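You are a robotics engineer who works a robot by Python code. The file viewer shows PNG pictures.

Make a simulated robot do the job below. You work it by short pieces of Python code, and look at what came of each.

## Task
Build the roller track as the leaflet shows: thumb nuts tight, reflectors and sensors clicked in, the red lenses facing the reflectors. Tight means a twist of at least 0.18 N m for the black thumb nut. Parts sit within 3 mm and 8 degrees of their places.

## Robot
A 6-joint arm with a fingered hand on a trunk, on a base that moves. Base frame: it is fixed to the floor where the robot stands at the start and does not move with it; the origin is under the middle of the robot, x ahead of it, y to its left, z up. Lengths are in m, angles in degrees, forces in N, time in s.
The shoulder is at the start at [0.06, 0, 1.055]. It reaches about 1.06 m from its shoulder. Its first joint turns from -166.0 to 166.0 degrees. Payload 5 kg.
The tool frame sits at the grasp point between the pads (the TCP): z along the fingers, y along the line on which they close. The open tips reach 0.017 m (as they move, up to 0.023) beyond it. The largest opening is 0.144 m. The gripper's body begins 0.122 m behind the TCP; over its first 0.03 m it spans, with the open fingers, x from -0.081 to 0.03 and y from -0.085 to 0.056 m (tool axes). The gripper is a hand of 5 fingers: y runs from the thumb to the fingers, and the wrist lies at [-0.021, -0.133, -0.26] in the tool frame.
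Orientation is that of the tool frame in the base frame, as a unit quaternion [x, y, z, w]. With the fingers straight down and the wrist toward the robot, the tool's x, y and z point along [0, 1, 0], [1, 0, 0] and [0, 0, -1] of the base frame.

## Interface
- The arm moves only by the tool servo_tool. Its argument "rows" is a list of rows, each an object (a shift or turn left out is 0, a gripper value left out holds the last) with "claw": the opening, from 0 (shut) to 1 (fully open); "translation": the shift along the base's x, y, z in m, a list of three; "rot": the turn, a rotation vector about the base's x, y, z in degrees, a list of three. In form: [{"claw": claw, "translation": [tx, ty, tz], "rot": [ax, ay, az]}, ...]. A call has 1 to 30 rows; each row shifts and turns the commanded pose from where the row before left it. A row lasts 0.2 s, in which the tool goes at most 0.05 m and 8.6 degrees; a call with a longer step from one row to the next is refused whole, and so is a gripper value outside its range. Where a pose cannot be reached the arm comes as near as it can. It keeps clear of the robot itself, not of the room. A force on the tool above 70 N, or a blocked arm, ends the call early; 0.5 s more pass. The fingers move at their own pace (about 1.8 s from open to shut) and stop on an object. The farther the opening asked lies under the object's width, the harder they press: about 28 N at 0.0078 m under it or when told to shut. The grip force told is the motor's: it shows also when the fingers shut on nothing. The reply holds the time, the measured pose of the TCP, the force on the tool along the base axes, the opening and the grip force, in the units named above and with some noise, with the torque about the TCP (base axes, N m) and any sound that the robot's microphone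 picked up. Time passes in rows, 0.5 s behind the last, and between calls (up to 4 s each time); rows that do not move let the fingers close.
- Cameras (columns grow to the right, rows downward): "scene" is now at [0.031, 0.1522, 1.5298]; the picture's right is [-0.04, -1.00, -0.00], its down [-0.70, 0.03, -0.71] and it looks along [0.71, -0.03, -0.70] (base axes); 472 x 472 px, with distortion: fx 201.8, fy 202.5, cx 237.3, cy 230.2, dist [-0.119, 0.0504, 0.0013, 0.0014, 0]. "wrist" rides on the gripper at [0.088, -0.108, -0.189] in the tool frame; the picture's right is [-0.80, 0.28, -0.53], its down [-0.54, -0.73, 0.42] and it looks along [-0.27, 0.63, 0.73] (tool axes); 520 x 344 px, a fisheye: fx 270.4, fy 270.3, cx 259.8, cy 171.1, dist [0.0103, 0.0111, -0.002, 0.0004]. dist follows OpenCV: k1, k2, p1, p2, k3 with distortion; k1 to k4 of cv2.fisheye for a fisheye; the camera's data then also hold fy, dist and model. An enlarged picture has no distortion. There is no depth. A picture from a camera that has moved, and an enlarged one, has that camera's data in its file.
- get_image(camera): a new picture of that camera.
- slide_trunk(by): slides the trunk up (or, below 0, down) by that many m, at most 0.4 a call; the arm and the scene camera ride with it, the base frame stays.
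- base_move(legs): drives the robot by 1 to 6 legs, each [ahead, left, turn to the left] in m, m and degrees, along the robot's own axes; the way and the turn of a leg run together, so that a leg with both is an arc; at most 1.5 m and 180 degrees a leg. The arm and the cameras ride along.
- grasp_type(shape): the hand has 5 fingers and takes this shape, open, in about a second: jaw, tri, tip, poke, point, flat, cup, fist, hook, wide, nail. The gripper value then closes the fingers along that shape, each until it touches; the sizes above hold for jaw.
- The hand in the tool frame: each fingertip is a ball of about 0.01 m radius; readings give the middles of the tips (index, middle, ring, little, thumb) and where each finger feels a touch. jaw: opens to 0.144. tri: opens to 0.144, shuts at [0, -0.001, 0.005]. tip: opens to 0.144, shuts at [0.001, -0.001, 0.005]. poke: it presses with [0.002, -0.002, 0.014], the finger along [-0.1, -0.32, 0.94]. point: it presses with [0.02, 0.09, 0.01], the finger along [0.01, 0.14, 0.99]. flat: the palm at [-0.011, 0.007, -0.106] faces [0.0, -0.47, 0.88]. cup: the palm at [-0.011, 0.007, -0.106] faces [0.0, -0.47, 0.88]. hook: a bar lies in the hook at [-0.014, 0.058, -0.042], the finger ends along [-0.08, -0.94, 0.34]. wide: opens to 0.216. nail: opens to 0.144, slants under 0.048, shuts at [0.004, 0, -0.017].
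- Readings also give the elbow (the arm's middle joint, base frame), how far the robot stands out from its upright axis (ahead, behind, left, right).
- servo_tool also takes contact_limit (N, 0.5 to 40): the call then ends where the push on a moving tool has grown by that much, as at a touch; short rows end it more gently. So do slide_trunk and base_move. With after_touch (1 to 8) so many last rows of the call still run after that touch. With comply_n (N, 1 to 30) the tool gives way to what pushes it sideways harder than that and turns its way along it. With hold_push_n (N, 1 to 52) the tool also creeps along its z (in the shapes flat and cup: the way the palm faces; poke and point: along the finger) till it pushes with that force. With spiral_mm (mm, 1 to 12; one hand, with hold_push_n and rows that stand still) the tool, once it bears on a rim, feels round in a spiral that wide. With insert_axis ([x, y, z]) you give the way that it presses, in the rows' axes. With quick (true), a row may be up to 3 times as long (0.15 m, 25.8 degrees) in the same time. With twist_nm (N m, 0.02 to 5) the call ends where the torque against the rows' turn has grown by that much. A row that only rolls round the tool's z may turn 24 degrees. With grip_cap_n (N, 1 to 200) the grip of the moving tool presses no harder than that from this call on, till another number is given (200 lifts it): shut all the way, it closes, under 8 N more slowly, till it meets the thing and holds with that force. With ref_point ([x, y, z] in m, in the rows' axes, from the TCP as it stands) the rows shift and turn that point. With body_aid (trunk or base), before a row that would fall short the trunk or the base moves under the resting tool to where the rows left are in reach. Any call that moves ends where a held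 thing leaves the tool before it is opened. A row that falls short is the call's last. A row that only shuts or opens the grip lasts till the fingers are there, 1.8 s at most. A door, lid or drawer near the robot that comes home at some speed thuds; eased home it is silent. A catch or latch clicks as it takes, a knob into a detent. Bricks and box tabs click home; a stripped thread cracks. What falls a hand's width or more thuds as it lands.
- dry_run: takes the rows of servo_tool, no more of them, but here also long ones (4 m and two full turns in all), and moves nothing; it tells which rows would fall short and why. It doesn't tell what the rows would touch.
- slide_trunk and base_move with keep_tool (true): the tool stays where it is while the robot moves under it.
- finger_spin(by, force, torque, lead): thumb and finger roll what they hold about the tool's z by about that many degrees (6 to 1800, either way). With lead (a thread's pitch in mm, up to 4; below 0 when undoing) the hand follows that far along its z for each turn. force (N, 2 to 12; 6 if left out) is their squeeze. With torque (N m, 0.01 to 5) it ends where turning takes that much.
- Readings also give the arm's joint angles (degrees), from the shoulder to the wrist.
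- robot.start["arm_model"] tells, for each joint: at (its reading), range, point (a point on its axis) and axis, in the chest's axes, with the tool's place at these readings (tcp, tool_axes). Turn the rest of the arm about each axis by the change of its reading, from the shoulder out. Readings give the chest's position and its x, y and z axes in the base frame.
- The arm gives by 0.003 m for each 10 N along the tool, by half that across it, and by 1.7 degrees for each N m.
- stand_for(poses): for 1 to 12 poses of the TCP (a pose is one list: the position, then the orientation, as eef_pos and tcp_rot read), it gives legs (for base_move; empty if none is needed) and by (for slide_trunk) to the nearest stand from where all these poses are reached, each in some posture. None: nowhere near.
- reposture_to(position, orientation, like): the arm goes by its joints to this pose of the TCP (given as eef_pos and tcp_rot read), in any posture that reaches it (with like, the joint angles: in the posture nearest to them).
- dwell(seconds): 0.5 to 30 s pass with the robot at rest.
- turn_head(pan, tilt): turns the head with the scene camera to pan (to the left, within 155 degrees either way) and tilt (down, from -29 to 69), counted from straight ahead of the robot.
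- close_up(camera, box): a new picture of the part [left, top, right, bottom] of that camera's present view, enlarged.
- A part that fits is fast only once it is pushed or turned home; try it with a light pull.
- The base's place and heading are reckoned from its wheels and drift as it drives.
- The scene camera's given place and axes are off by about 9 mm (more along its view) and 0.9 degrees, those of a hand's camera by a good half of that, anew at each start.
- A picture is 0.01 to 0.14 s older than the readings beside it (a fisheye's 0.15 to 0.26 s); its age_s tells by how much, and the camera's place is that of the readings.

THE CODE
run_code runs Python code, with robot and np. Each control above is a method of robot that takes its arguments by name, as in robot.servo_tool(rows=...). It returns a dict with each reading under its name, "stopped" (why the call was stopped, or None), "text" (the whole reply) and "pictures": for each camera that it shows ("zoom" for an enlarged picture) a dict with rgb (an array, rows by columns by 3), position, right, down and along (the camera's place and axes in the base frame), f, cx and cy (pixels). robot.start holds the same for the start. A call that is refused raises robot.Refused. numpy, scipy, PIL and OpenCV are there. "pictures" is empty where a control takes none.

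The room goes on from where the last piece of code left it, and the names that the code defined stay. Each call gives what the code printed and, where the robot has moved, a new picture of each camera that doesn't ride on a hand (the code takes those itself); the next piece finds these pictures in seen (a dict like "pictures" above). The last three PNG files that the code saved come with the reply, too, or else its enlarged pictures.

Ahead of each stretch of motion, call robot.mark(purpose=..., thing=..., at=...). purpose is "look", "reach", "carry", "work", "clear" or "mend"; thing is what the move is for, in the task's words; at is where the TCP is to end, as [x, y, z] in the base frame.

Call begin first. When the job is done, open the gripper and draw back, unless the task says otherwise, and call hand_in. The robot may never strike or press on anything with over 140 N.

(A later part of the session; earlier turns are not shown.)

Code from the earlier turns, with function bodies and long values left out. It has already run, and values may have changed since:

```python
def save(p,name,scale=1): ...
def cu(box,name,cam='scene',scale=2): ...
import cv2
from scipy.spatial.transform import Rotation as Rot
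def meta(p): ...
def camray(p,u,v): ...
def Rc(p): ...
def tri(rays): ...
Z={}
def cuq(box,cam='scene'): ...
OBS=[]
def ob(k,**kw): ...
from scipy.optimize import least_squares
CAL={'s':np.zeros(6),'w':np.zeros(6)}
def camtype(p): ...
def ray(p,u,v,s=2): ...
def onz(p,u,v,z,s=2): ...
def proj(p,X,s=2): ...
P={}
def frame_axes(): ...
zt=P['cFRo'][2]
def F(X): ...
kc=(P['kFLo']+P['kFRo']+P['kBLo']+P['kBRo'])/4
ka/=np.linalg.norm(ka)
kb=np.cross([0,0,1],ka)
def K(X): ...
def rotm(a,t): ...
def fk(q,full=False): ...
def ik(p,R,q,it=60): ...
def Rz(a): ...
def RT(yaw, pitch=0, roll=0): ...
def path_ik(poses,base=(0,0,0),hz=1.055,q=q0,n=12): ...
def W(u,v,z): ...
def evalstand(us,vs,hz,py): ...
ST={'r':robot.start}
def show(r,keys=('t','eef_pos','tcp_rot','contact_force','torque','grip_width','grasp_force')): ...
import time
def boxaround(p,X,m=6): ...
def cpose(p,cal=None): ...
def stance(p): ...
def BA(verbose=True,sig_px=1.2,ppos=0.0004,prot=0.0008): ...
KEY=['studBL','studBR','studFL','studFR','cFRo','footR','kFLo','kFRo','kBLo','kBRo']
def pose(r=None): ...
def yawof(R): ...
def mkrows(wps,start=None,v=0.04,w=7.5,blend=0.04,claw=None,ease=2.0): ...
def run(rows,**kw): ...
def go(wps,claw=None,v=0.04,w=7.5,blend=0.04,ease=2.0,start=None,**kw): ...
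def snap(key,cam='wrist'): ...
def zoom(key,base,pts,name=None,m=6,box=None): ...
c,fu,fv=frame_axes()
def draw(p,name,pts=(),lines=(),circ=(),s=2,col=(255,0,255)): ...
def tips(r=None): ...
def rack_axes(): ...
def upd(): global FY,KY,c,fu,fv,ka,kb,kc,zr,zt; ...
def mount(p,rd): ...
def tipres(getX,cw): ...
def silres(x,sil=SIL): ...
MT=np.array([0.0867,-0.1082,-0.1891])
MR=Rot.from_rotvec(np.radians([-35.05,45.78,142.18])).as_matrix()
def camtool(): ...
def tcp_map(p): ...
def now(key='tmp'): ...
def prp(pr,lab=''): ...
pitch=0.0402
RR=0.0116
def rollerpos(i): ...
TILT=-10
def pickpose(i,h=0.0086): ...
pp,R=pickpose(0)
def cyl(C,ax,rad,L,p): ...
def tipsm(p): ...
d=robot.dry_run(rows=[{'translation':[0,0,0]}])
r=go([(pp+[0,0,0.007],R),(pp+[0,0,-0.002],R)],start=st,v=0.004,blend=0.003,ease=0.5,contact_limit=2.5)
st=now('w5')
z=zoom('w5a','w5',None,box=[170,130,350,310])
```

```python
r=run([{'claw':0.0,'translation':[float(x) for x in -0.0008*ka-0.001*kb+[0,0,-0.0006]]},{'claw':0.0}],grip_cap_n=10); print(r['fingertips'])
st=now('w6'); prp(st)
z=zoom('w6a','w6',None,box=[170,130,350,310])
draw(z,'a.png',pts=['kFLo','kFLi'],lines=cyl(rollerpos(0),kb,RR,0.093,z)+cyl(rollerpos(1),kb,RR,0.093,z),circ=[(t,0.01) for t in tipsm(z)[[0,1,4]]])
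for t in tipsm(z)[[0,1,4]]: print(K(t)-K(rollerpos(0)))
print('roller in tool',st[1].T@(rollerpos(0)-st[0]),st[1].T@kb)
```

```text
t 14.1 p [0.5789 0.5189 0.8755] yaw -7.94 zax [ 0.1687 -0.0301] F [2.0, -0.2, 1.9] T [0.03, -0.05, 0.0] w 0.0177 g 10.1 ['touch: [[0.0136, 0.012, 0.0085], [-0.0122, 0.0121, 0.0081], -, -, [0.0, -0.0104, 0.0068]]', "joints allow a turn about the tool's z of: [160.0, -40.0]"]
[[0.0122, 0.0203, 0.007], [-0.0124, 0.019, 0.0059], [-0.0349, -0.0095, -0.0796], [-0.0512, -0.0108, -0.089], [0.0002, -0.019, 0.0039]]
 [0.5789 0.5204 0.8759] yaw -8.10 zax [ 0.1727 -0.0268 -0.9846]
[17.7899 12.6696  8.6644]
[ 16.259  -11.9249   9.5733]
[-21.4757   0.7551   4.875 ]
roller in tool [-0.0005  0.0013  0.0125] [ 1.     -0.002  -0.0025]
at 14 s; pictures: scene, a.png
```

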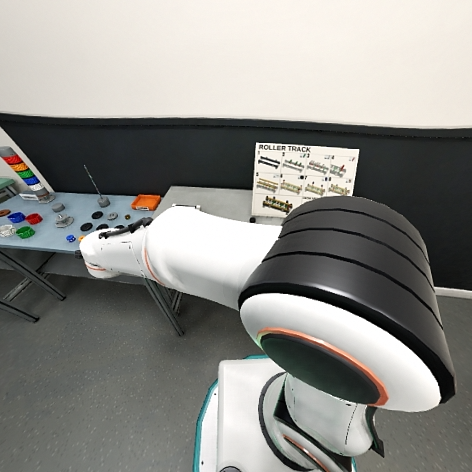

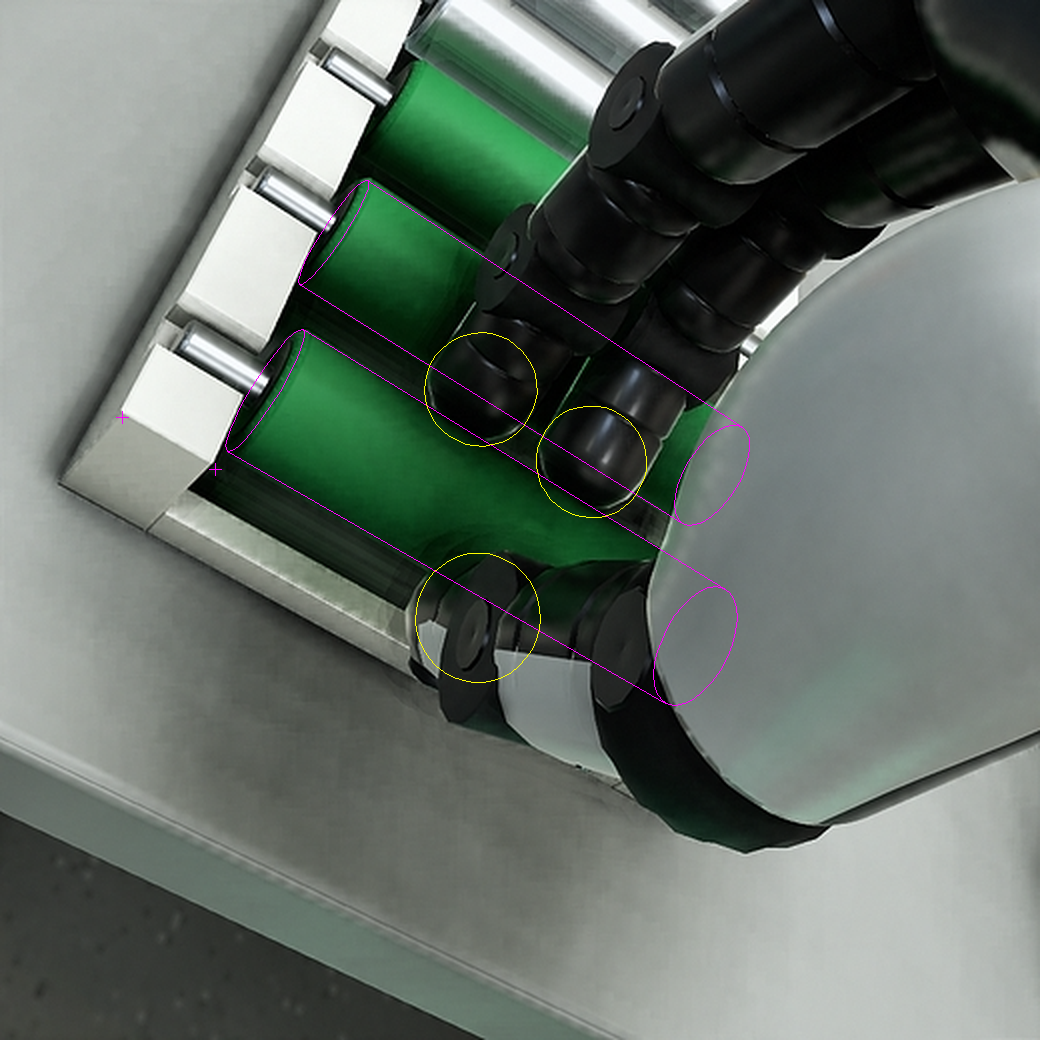

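```python
def slotpos(i): return np.array([c[0],c[1],zt-0.0055])+fu*(-0.1508+0.0402*i)
held=st[1].T@(rollerpos(0)-st[0])
Rp=RT(FY-90,TILT); tp=slotpos(2)-Rp@held
robot.mark(purpose='carry',thing='green roller',at=[float(x) for x in tp])
r=go([(st[0]+[0,0,0.02],st[1])],start=st,v=0.008,ease=1)
st=now('w7'); prp(st)
z=zoom('w7a','w7',None,box=[170,130,350,310])
def drawheld(z,name,extra=[],pts=[]):
    p_,R_=tcp_map(z); draw(z,name,pts=pts,lines=cyl(p_+R_@held,R_[:,0],RR,0.093,z)+extra)
drawheld(z,'a.png')
```

```text
t 15.3 p [0.5807 0.5192 0.896 ] yaw -8.04 zax [ 0.1675 -0.0288] F [0.0, -0.9, 0.4] T [-0.01, -0.02, -0.02] w 0.0164 g 10.4 ['touch: [[0.0131, 0.0113, 0.0079], [-0.0112, 0.0116, 0.0078], -, -, [-0.0003, -0.0114, 0.0069]]', "joints allow a turn about the tool's z of: [170.0, -40.0]"]
 [0.5792 0.5205 0.8964] yaw -8.09 zax [ 0.1708 -0.0267 -0.9849]
at 15 s; pictures: scene, a.png
```

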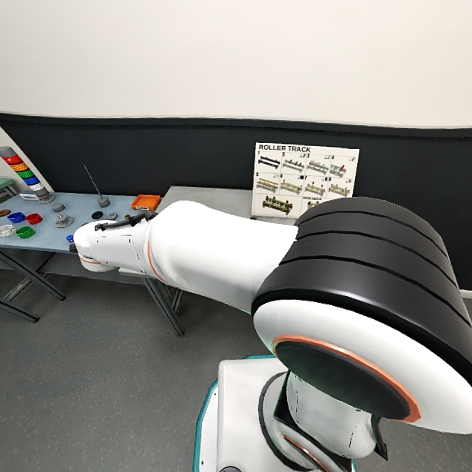

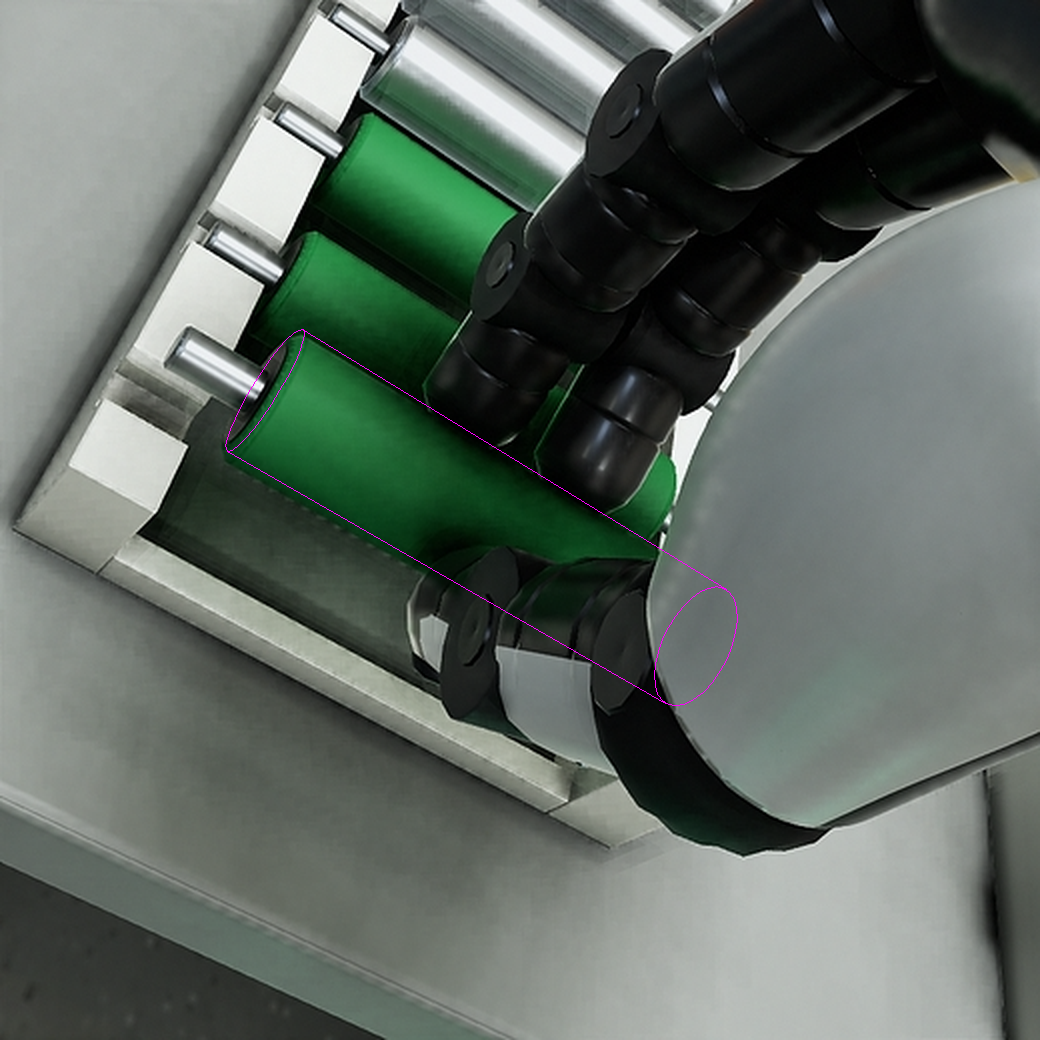

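```python
def carry_rows(st,tp,Rp,hover=0.024,zc=0.968):
    p0=st[0]; a=p0.copy(); a[2]=zc; a[:2]+=0.12*(tp[:2]-p0[:2]); b=tp.copy(); b[2]=zc; b[:2]-=0.05*(tp[:2]-p0[:2])
    Ra=Rot.from_rotvec(0.1*Rot.from_matrix(Rp@st[1].T).as_rotvec()).as_matrix()@st[1]
    return mkrows([(a,Ra),(b,Rp),(tp+[0,0,hover],Rp)],start=st,v=0.04,w=7.5,blend=0.04)
rows=carry_rows(st,tp,Rp); print(len(rows),robot.dry_run(rows=rows[:30])['text'][:100])
r=run(rows); print(r['joint angles'])
st=now('w8'); prp(st); print('want',tp+[0,0,0.024],Rp[:,2])
save(Z['w8'],'a.png',2)
z=zoom('w8a','w8',None,box=[150,130,330,310])
def slotlines(i,w=0.0087):
    out=[]
    for sg in(1,-1):
        C=slotpos(i)+[0,0,0.0055]
        out.append([C+fu*a*w/2+fv*sg*b for a,b in [(-1,0.0483),(1,0.0483),(1,0.0642),(-1,0.0642),(-1,0.0483)]])
    return out
drawheld(z,'b.png',slotlines(2),pts=['sockBL','studBL','sockFL'])
```

```text
16 every row is in reach
fingertips at the last pose, as now bent (base frame): [[0.616, 0.194, 0.926],
t 19.0 p [0.6076 0.2149 0.9283] yaw -97.83 zax [-0.0235 -0.1682] F [0.2, 0.4, -0.8] T [0.02, 0.02, 0.02] w 0.0166 g 9.9 ['touch: [[0.0115, 0.0113, 0.0074], [-0.0124, 0.0111, 0.0081], -, -, [-0.0008, -0.0118, 0.0064]]', "joints allow a turn about the tool's z of: [110.0, -230.0]"]
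[-29.8, 12.9, 0.0, 99.1, -78.1, 122.8, 89.6]
 [0.6073 0.2133 0.9293] yaw -97.85 zax [-0.0228 -0.1694 -0.9853]
want [0.6061 0.2157 0.9303] [-0.0243 -0.1719 -0.9848]
at 19 s; pictures: scene, a.png, b.png
```

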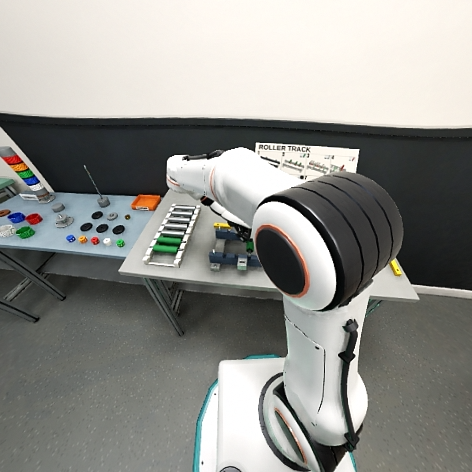

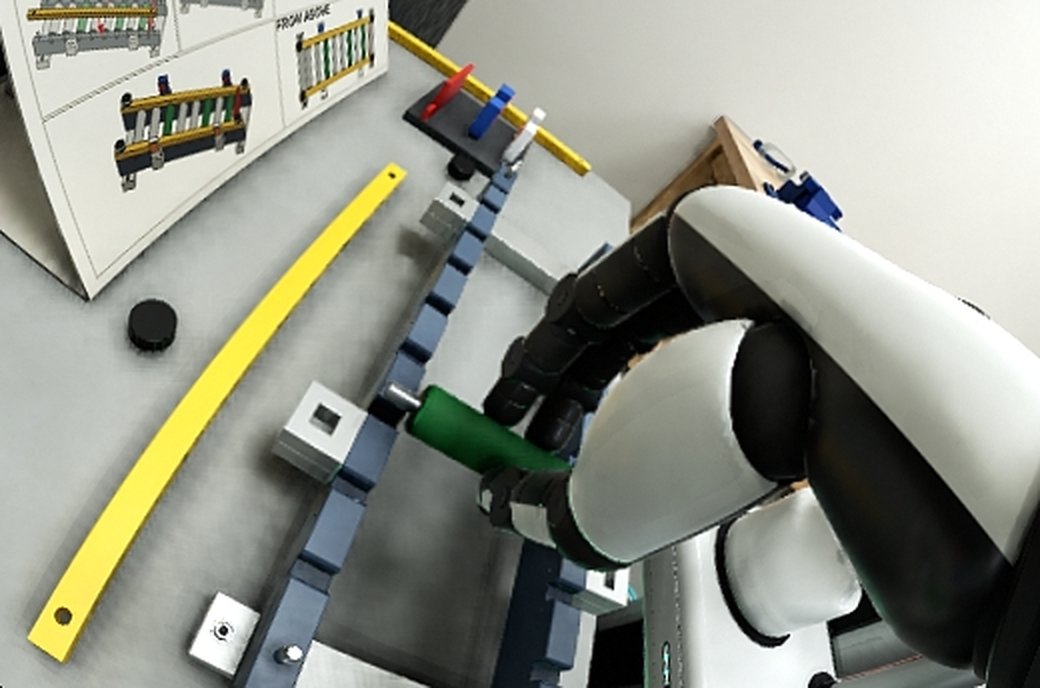

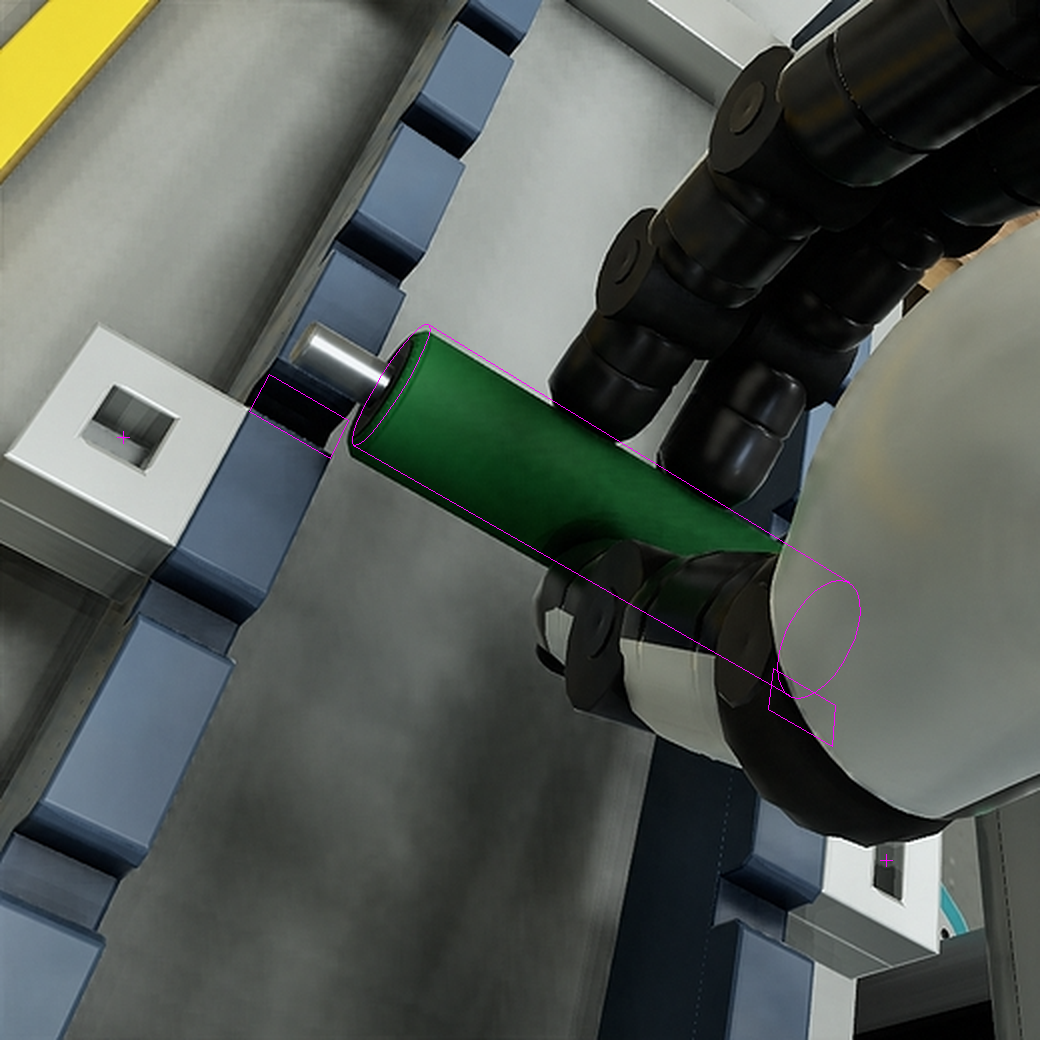

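```python
zoom('w8b','w8',None,'a.png',box=[10,230,170,344]); zoom('w8c','w8',None,'b.png',box=[185,20,300,120]); zoom('w8d','w8',None,'c.png',box=[10,0,200,190])
zoom('w8e','w8',None,box=[170,180,240,240])
```

```text
at 19 s; pictures: a.png, b.png, c.png
```

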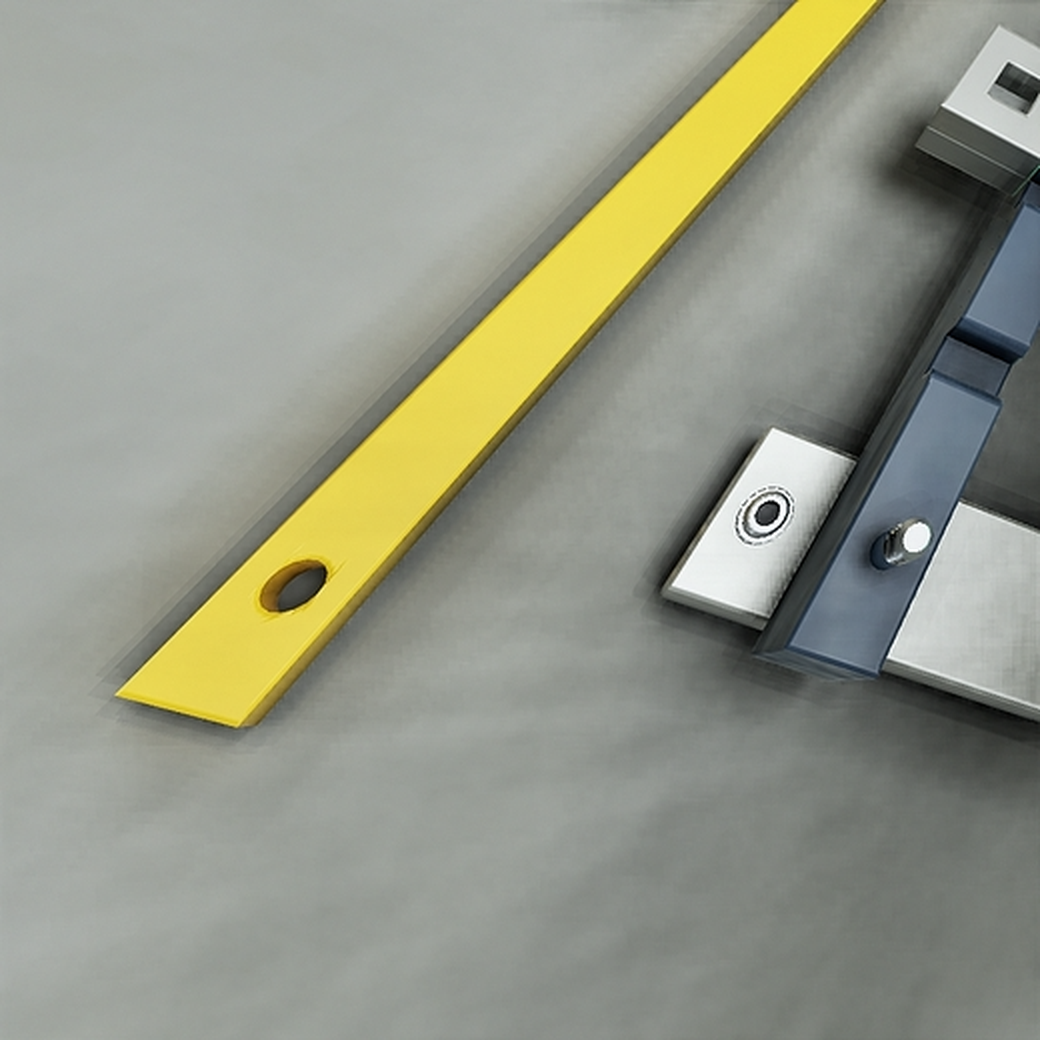

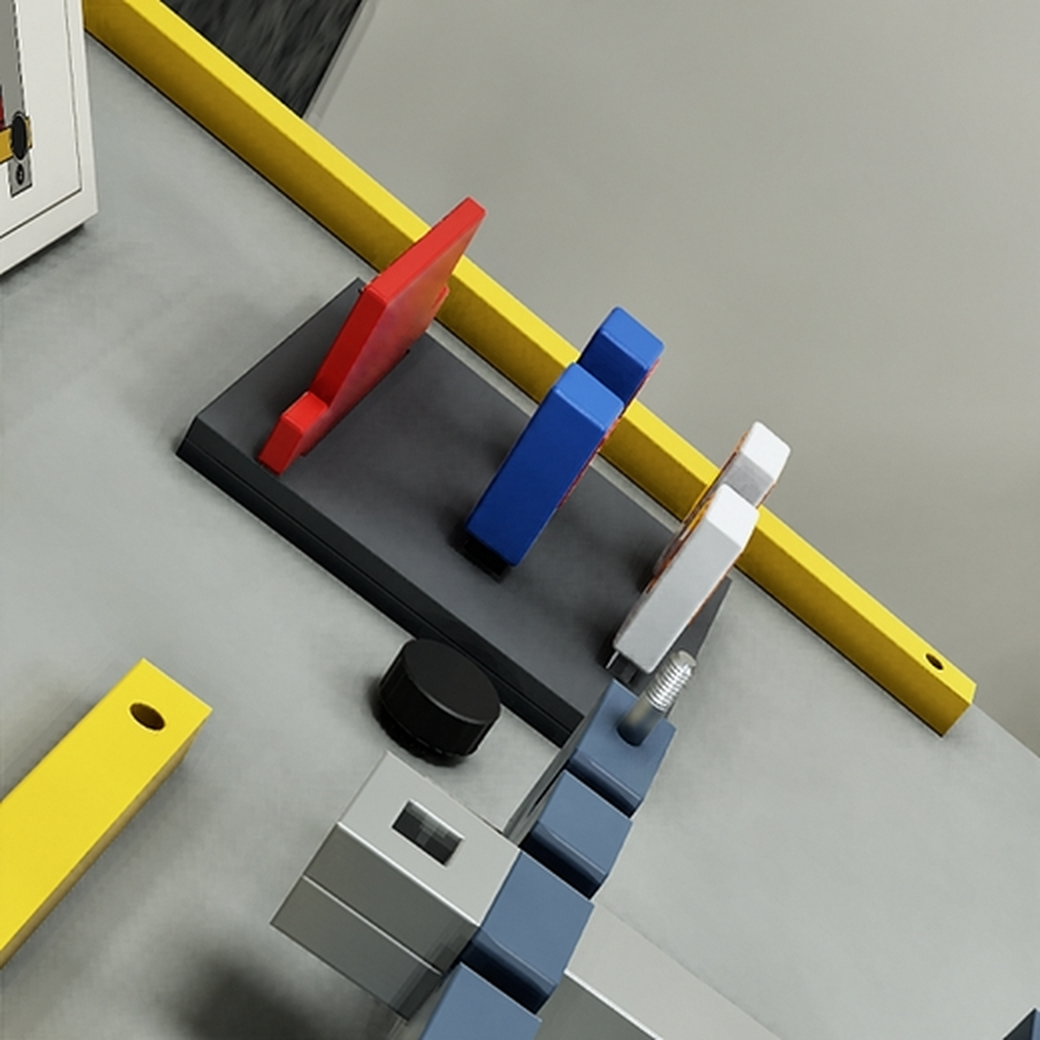

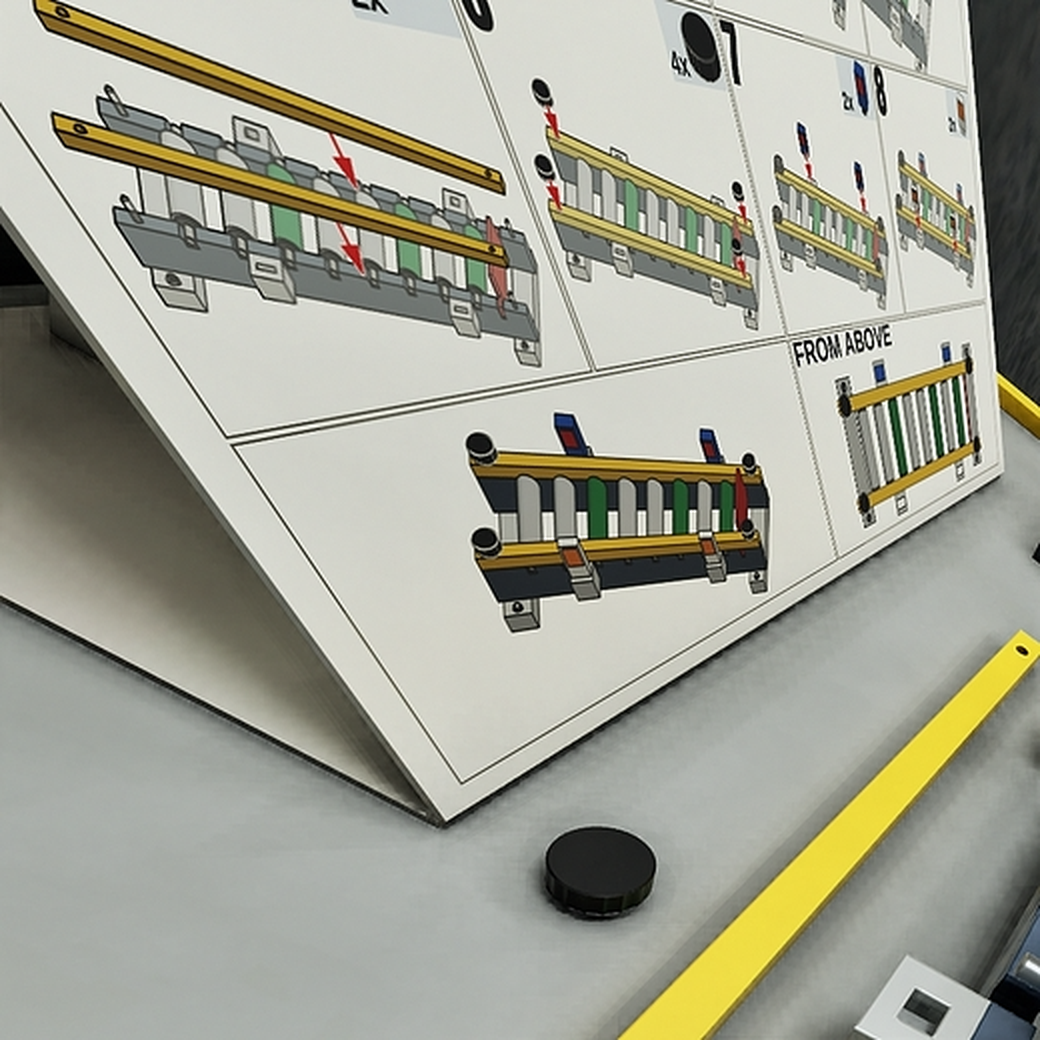

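```python
ob('w8b',r1holeL=(293,586),studBL=(915,536))
ob('w8a',sockBL=(129,426))
ob('w8c',r1holeR=(148,716),sockBR=(428,833),studBR=(687,655),r2holeN=(935,661),nutA=(451,678))
ob('w8d',nutB=(601,862),r1holeR=(1021,650),sockBL=(926,1011))
ob('w7a',kFLo=(69,464),kFLi=(159,512),kFRob=(611,848))
ob('w5a',kFLo=(124,423),kFLi=(216,472))
OBS[:]=[o for o in OBS if not(o[0]=='trayFL' and o[1]=='w0b')]
BA(KEY); upd(); print(tipres(None,CAL['w'])*0.7)
for n in ['studBL','studFR','sockBL','sockFR','cFRo','cFRi','footR']: print(n,F(P[n]))
st6=tcp_map(Z['w6']); print('held',st6[1].T@(rollerpos(0)-st6[0]))
prp(tcp_map(Z['w8']))
drawheld(Z['w8e'],'a.png',slotlines(2))
```

```text
rms px 0.8299388296848428 EP [array([-3.1223, -1.0801,  0.2784])]
s [ 0.5903 -0.0151 -0.03  ] [14.7864 -2.4067 11.0336]
w [-0.2785 -0.0121  0.4337] [-1.4609  0.2728 -0.6111]
sd w [0.062  0.0534 0.0574] [0.4265 0.4208 0.7407]
  big ('nutA', 'w0a', 992, 577) [ 2.7384 -2.3001]
cFRo [ 0.5033 -0.0472  0.9006] [0.5 0.5 0.7]
footR [ 0.4839 -0.0405  0.8417] [0.5 0.5 0.8]
kBLo [0.89   0.542  0.8665] [0.8 0.7 0.8]
kBRo [0.8723 0.4126 0.8663] [0.7 0.6 0.8]
kFLo [0.5719 0.5871 0.8665] [0.6 0.5 0.8]
kFRo [0.5535 0.4577 0.8665] [0.6 0.5 0.8]
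studBL [0.677  0.3177 0.9206] [0.4 0.5 0.7]
studBR [ 0.6247 -0.0487  0.9206] [0.5 0.6 0.7]
studFL [0.5655 0.3336 0.9208] [0.4 0.4 0.7]
studFR [ 0.5134 -0.0326  0.9205] [0.5 0.5 0.7]
adj s0R [ 0.043 -0.022  0.064] [0.24 0.47 0.35]
adj s1 [-0.014 -0.002 -0.028] [-0.07 -0.03  0.13]
adj s2 [-0.002  0.006 -0.017] [-0.09 -0.32 -0.37]
adj s3 [-0.024  0.014 -0.009] [-0.04 -0.13 -0.12]
adj w0a [ 0.068 -0.049 -0.005] [-0.26 -0.48  0.54]
adj w1 [-0.011 -0.032  0.029] [ 1.26  1.28 -0.06]
adj w7 [-0.029  0.027 -0.004] [-0.6  -0.55 -0.23]
adj w5 [-0.003 -0.007 -0.002] [ 0.09 -0.05  0.12]
adj w3 [ 0.055 -0.037  0.018] [0.96 0.53 0.01]
adj w2 [-0.102  0.047 -0.027] [-0.65 -0.63  0.22]
adj w8 [ 0.079 -0.003 -0.052] [-0.18  0.38 -0.67]
frame [0.5952 0.1425 0.9206] -8.10572030668577 0.9005783560253935 rack [0.7219 0.4999 0.8665] -8.0610307449187
[ 0.153  -0.3016  0.1267 -0.9586 -0.9765  0.0311 -1.1628 -0.0756]
studBL [-184.984    56.293    20.0489]
studFR [184.8286 -56.2441  19.896 ]
sockBL [-90.5043  79.2383   0.3452]
sockFR [110.3849 -79.401    0.1859]
cFRo [200.7714 -64.2032   0.    ]
cFRi [201.0596 -48.436    0.0178]
footR [196.8452 -84.3053 -58.8788]
held [-0.0002  0.0018  0.0119]
 [0.6071 0.214  0.9285] yaw -97.90 zax [-0.0229 -0.168  -0.9855]
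at 19 s; pictures: a.png
```

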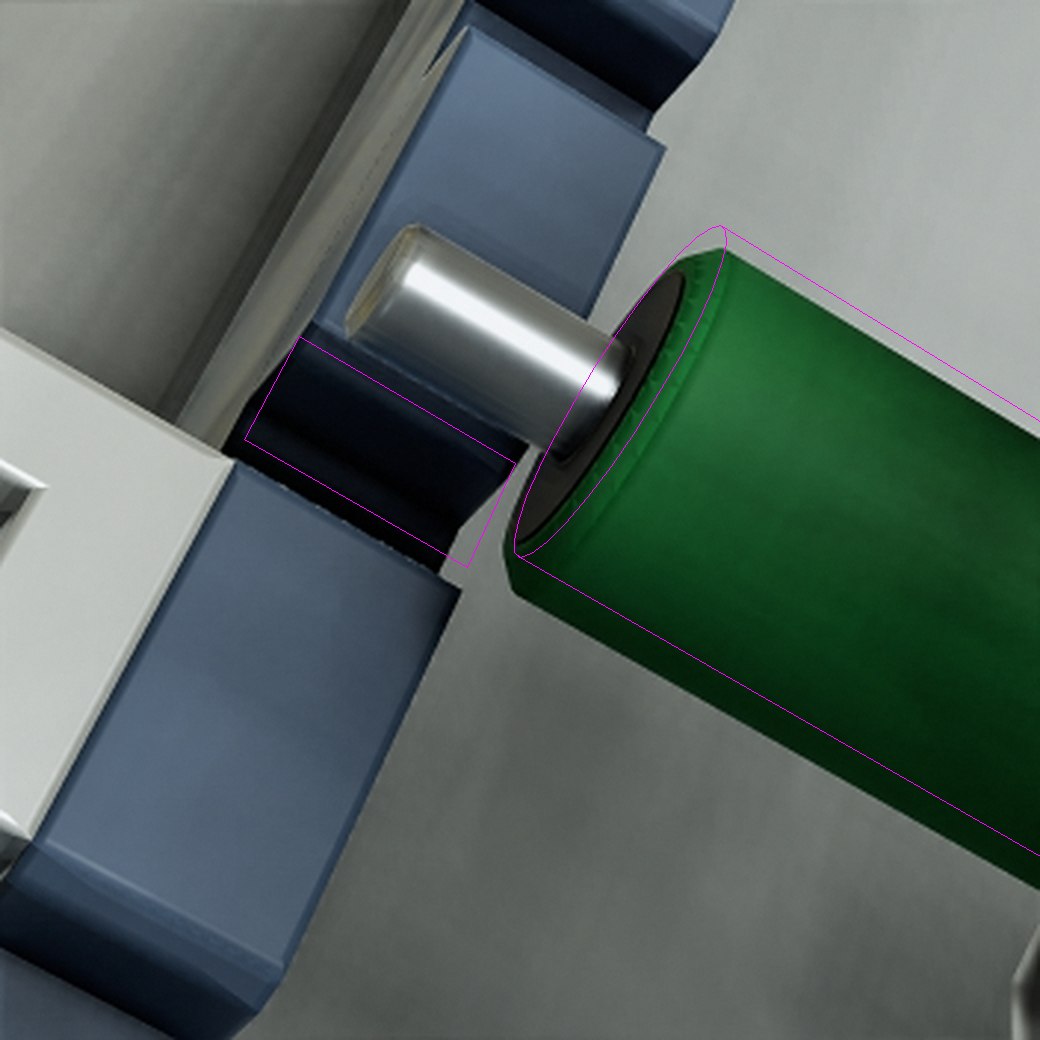

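```python
def rayT(p,u,v):
    t,Rm=camtool(); d=Rm@camray(p,(u+.5)/2-.5,(v+.5)/2-.5); return t,d/np.linalg.norm(d)
pts=[('w8e',740,257,0),('w8e',1030,431,0),('w8e',530,602,0),('w8e',1030,884,0),('w8a',770,539,0),('w8a',540,563,0),('w8e',430,230,1),('w8e',620,337,1),('w8e',365,343,1),('w8e',540,446,1)]
def f(x):
    y,z,ay,az,rad,ra=x; C=np.array([0,y,z]); ax=np.array([1,ay,az]); ax/=np.linalg.norm(ax); out=[]
    for k,u,v,t in pts:
        o,d=rayT(Z[k],u,v); n=np.cross(d,ax); n/=np.linalg.norm(n); out.append((abs((C-o)@n)-(ra if t else rad))/0.0001)
    return np.r_[out,(y-0.0003)/0.0005,ay/0.01,az/0.03]
s=least_squares(f,[0,0.012,0,0,0.012,0.004],x_scale=0.001); print(s.x*1000,s.fun)
y,z_,ay,az=s.x[:4]; C=np.array([0,y,z_]); ax=np.array([1,ay,az]); ax/=np.linalg.norm(ax)
for u,v in [(383,280),(603,408)]:
    o,d=rayT(Z['w8e'],u,v); t=np.linalg.lstsq(np.c_[ax,-d],o-C,rcond=None)[0]; print('along',t[0])
```

```text
[ 0.2814 13.3844 -3.9648 -3.5493 12.0586  3.9174] [-0.6763  0.7674  1.0708 -0.1655 -0.5809 -0.4155 -1.3427  1.8287 -0.5073  0.0214 -0.0373 -0.3965 -0.1183]
along 0.06165039138335019
along 0.04624659983531344
at 19 s; pictures: none, as the robot has not moved
```

```python
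RR=0.012; held=np.array([-0.0002,0.0003,0.0134])
def slotpos(i): return np.array([c[0],c[1],zt-0.0047])+fu*(-0.1508+0.0402*i)
Rp=RT(FY-90,TILT); tp=slotpos(2)-Rp@held
st=tcp_map(Z['w8']); print(tp,st[0])
r=go([(tp+[0,0,0.014],Rp),(tp+[0,0,-0.003],Rp)],start=st,v=0.005,blend=0.003,ease=0.5,contact_limit=4)
st=now('w9'); prp(st); print('roller at',F(st[0]+st[1]@held),'want',F(slotpos(2)))
z=zoom('w9a','w9',None,box=[150,130,330,310]); drawheld(z,'a.png',slotlines(2),pts=['sockBL','sockFL'])
snap('s9','scene'); zoom('s9a','s9',[slotpos(2)-0.07*fv,slotpos(2)+0.07*fv],'b.png',m=10)
```

```text
[0.6057 0.2148 0.909 ] [0.6071 0.214  0.9285]
t 20.5 p [0.6057 0.216  0.9069] yaw -98.06 zax [-0.0244 -0.1759] F [0.2, -0.3, 1.6] T [-0.05, 0.03, 0.0] w 0.0166 g 9.8 ['touch: [[0.0126, 0.0116, 0.0077], [-0.0129, 0.0105, 0.0081], -, -, [0.0001, -0.0105, 0.0069]]', "joints allow a turn about the tool's z of: [110.0, -230.0]"]
 [0.6052 0.2157 0.9073] yaw -98.32 zax [-0.0237 -0.1771 -0.9839]
roller at [-71.1856  -0.5346  -6.4251] want [-70.4  -0.   -4.7]
at 20 s; pictures: scene, a.png, b.png
```

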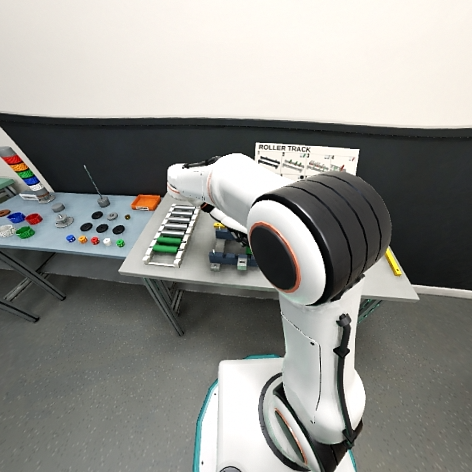

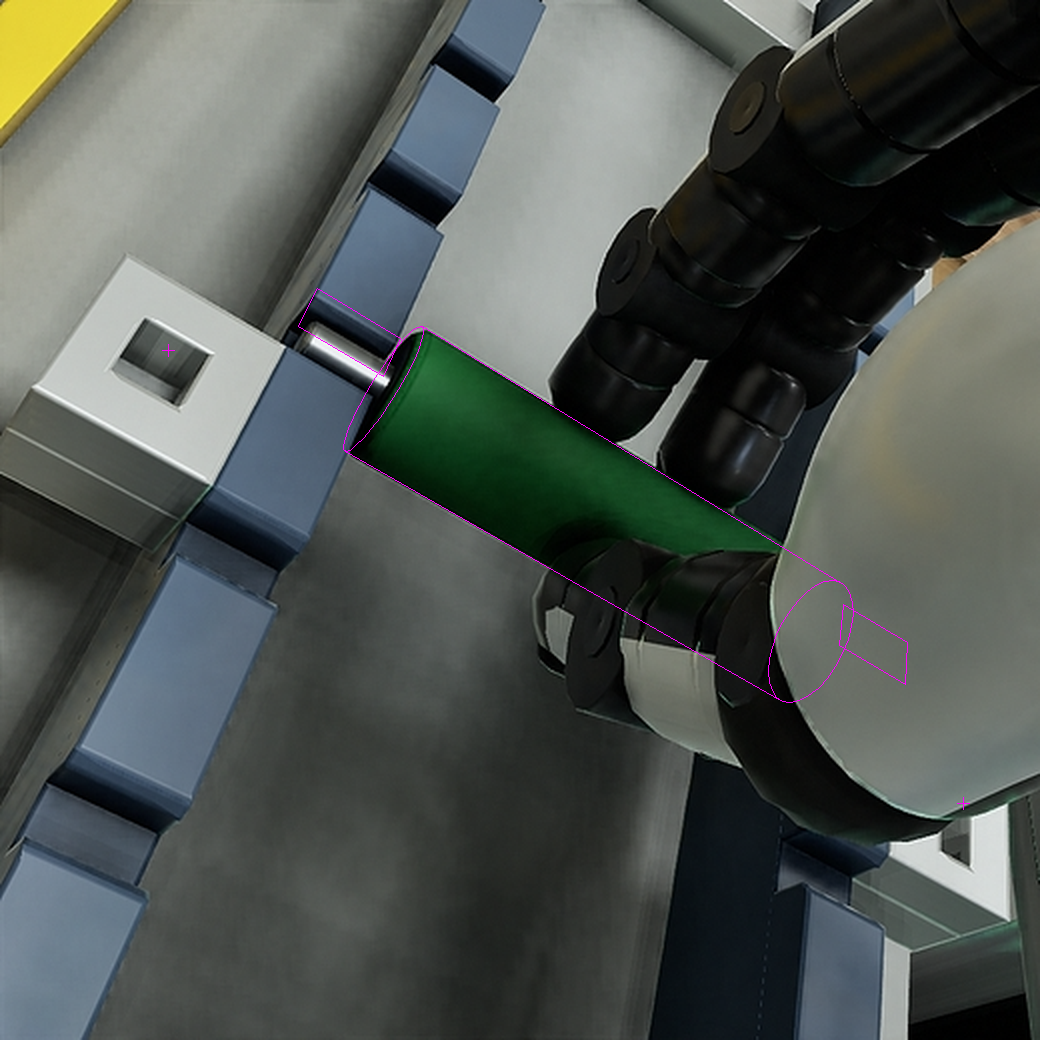

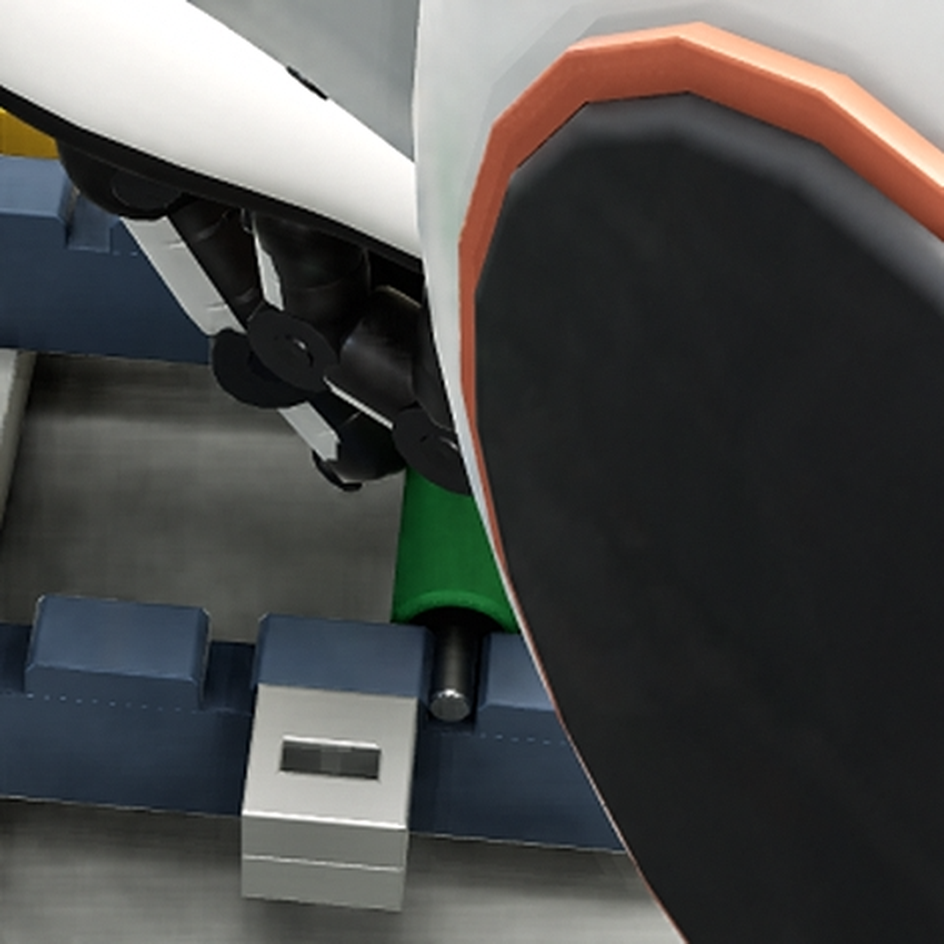

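```python
FK='fingertips at the last pose, as now bent (base frame)'
def cmd_from_dry(n=14,ang=14):
    rng=np.random.default_rng(1); A=[];b=[]
    for j in range(n):
        t=rng.uniform(-0.004,0.004,3); rv=rng.normal(size=3); rv*=ang/np.linalg.norm(rv)
        d=robot.dry_run(rows=[{'translation':[float(x) for x in t],'rot':[float(x) for x in rv]}])
        if 'every row is in reach' not in d['text']: continue
        Q=Rot.from_rotvec(np.radians(rv)).as_matrix()
        for i,X in enumerate(d[FK]):
            row=np.zeros((3,18)); row[:,:3]=np.eye(3); row[:,3+3*i:6+3*i]=Q; A.append(row); b.append(np.array(X)-t)
    x=np.linalg.lstsq(np.vstack(A),np.concatenate(b),rcond=None)[0]
    return x[:3],x[3:].reshape(5,3)
t0=time.time(); pc,D=cmd_from_dry(30,25); print(time.time()-t0,pc,D)
ft=np.array(ST['r']['fingertips']); Rk,_=Rot.align_vectors(D,ft); prp((pc,Rk.as_matrix())); print((D@Rk.as_matrix()-ft)*1000)
prp(now())
```

```text
6.123363256454468 [0.6046 0.216  0.9061] [[ 0.0093 -0.0204 -0.0028]
 [-0.0144 -0.0169 -0.0019]
 [-0.0313  0.0277  0.0903]
 [-0.0479  0.0324  0.097 ]
 [ 0.0026  0.0178 -0.0073]]
 [0.6046 0.216  0.9061] yaw -96.63 zax [-0.0318 -0.1871 -0.9818]
[[-0.0502  0.0159 -0.4518]
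 [ 0.0829  0.3899 -0.0562]
 [-0.3352  0.1145 -0.0451]
 [ 0.1157 -0.0515 -0.465 ]
 [ 0.4086 -0.0089 -0.109 ]]
 [0.6052 0.2157 0.9073] yaw -98.32 zax [-0.0237 -0.1771 -0.9839]
at 20 s; pictures: scene
```

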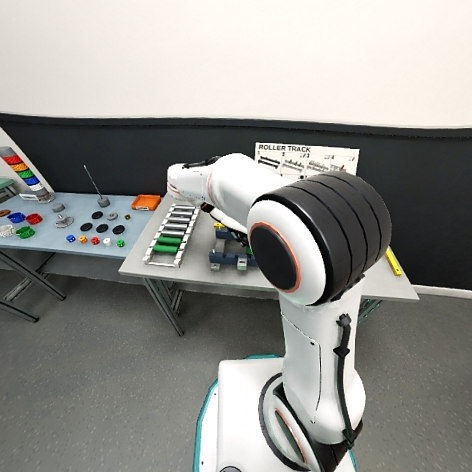

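```python
import re
CMD={'p':pc.copy(),'R':(Rot.from_matrix([pose()[1],tcp_map(Z['w9'])[1]]).mean()).as_matrix()}
LOG=[]
SKIP=['t:','eef_pos','tcp_rot','contact_force','torque:','grip_width','grasp_force','shape','fingertips','joint angles','elbow','trunk travel','robot x','stands out','chest','head pan','joints allow']
def report(r):
    ST['r']=r; p,R=pose(r); e=(p-CMD['p'])*1000; er=np.degrees(Rot.from_matrix(R@CMD['R'].T).as_rotvec()); LOG.append((p,e,er,CMD['R'].T@er))
    extra=[l for l in r['text'].split('\n') if not any(l.startswith(k) for k in SKIP)]
    print('t',r['t'],'p',p,'yaw %.1f'%yawof(R),'err',np.round(e,1),np.round(er,2),'F',r['contact_force'],'T',r['torque'],'w',r['grip_width'],'g',r['grasp_force'],extra)
    return r
def resync(): CMD['p']=cmd_from_dry(16,25)[0]
def run(rows,sync=False,**kw):
    while rows:
        part=rows[:30]; r=robot.servo_tool(rows=part,**kw); rows=rows[30:]; n=len(part)
        if r['stopped']:
            m=re.search(r'stopped in row (\d+)',r['text']); n=int(m.group(1)) if m else n
        for row in part[:n]:
            CMD['p']=CMD['p']+np.array(row.get('translation',[0,0,0])); CMD['R']=Rot.from_rotvec(np.radians(row.get('rot',[0,0,0]))).as_matrix()@CMD['R']
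        if r['stopped'] or sync or 'hold_push_n' in kw or 'comply_n' in kw: resync()
        if r['stopped']: break
    return report(r)
def cmd(): return CMD['p'].copy(),CMD['R'].copy()
def go(wps,claw=None,v=0.04,w=7.5,blend=0.04,ease=2.0,start=None,**kw):
    return run(mkrows(wps,start=start or cmd(),v=v,w=w,blend=blend,claw=claw,ease=ease),**kw)
def lerpR(Ra,Rb,t): return Rot.from_rotvec(t*Rot.from_matrix(Rb@Ra.T).as_rotvec()).as_matrix()@Ra
def transit(p1,R1,zc,start=None,up=0.1,down=0.06,**kw):
    p0,R0=start or cmd(); a=p0+up*(p1-p0); a[2]=zc; b=p1+down*(p0-p1); b[2]=zc
    return mkrows([(a,lerpR(R0,R1,0.08)),(b,R1),(p1,R1)],start=(p0,R0),**kw)
def pickpose(i,h=0.0090):
    R=RT(KY,TILT); Ft=rollerpos(i)+ka*0.0197+[0,0,h]
    return Ft-R@np.array([0,0.0218,0.0050]),R
def rollerpos(i): return kc+ka*pitch*(i-3.5)+np.array([0,0,-0.002])
robot.mark(purpose='clear',thing='green roller',at=[float(x) for x in CMD['p']+[0,0,0.02]])
r=run([{'claw':0.165},{'claw':0.165}])
pp,R=pickpose(1); print(pp)
robot.mark(purpose='reach',thing='green roller',at=[float(x) for x in pp])
p0,R0=cmd(); hov=pp+[0,0,0.016]
rows=mkrows([(p0+[0,0,0.045],R0),(p0+0.25*(hov-p0)*[1,1,0]+[0,0,0.055],lerpR(R0,R,0.25)),(hov+0.15*(p0-hov)*[1,1,0]+[0,0,0.055],R),(hov+[0,0,0.02],R),(hov,R)],start=cmd(),blend=0.03)
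r=run(rows)
st=now('w10'); prp(st); prp(cmd())
z=zoom('w10a','w10',None,box=[170,130,350,310])
draw(z,'a.png',pts=['kFLo','kFLi'],lines=cyl(rollerpos(1),kb,RR,0.093,z)+cyl(rollerpos(2),kb,RR,0.093,z),circ=[(t,0.01) for t in tipsm(z)[[0,1,4]]])
```

```text
t 22.0 p [0.6053 0.2161 0.9065] yaw -98.1 err [0.7 0.1 0.4] [0.04 0.04 0.12] F [0.2, -0.1, -0.3] T [-0.03, 0.01, 0.0] w 0.0234 g 0.1 ['mean force: [0.14, 0.03, 0.75]']
[0.6198 0.5143 0.8746]
t 25.8 p [0.6205 0.5146 0.8908] yaw -7.6 err [0.7 0.3 0.2] [-0.05  0.17  0.4 ] F [-0.1, 0.3, -0.2] T [-0.04, -0.02, -0.03] w 0.0233 g 0.1 []
 [0.6223 0.5135 0.8909] yaw -7.76 zax [ 0.1704 -0.0247 -0.9851]
 [0.6198 0.5143 0.8906] yaw -8.06 zax [ 0.1719 -0.0244 -0.9848]
at 26 s; pictures: scene, a.png
```

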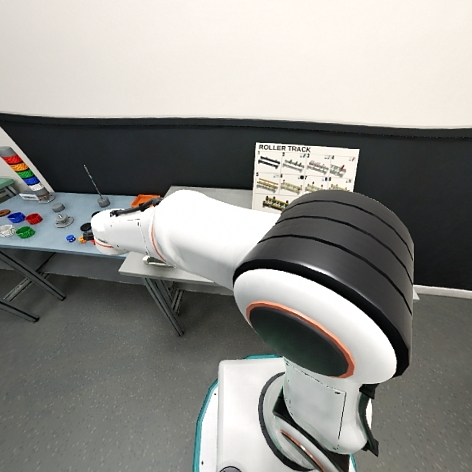

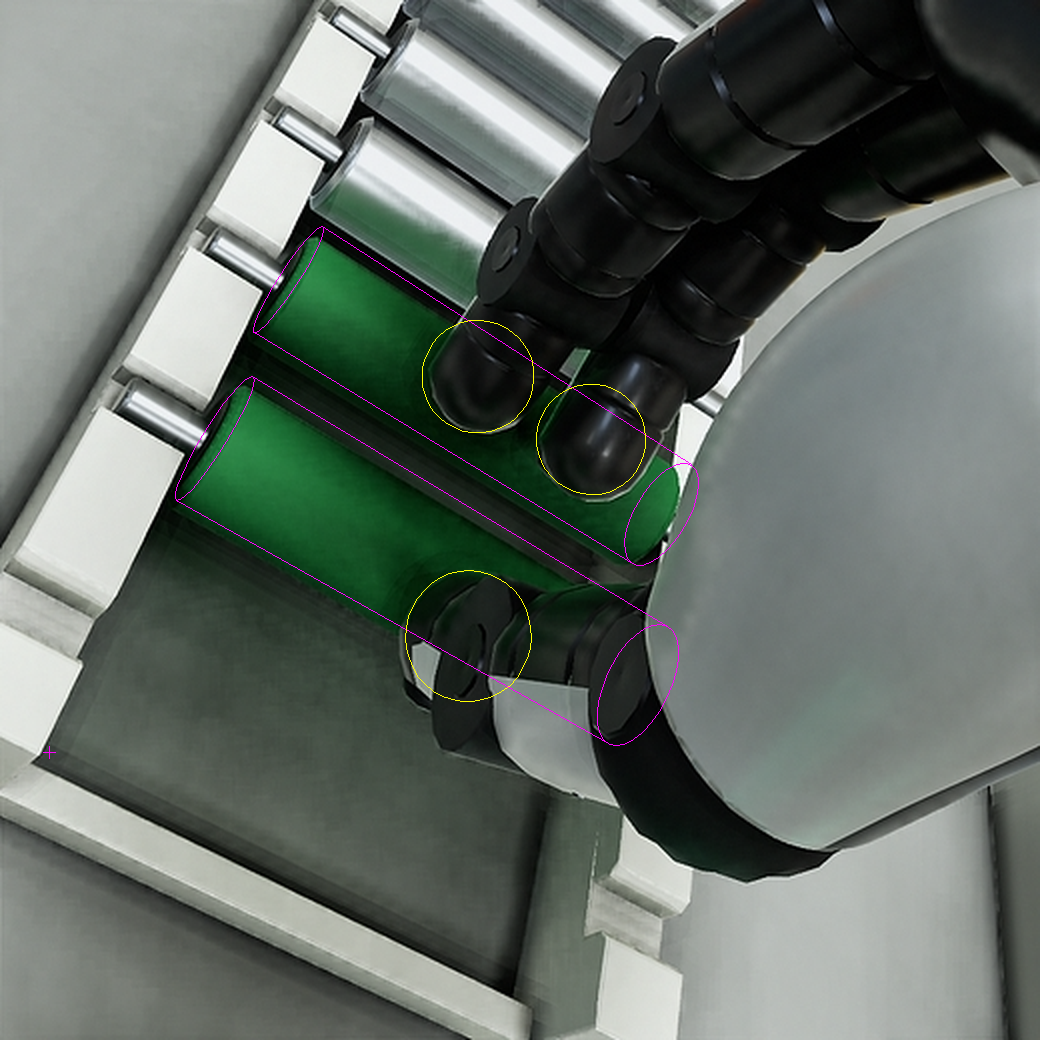

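```python
st=now('w11'); prp(st); print(Z['w10']['age_s'],Z['w11']['age_s'],Z['w10a']['age_s'])
z=zoom('w11a','w11',None,box=[170,130,350,310])
draw(z,'a.png',pts=['kFLo','kFLi'],lines=cyl(rollerpos(1),kb,RR,0.093,z)+cyl(rollerpos(2),kb,RR,0.093,z),circ=[(t,0.01) for t in tipsm(z)[[0,1,4]]])
a=cv2.cvtColor(Z['w10a']['rgb'],cv2.COLOR_RGB2GRAY).astype(np.float32); b=cv2.cvtColor(z['rgb'],cv2.COLOR_RGB2GRAY).astype(np.float32)
print(cv2.phaseCorrelate(a[:250,:200],b[:250,:200]))
```

```text
[0.6223 0.5135 0.8909] yaw -7.76 zax [ 0.1704 -0.0247 -0.9851]
0.212 0.212 0.212
((-0.015988610533398173, 0.003979513121166178), 0.9902094766998291)
at 26 s; pictures: a.png
```

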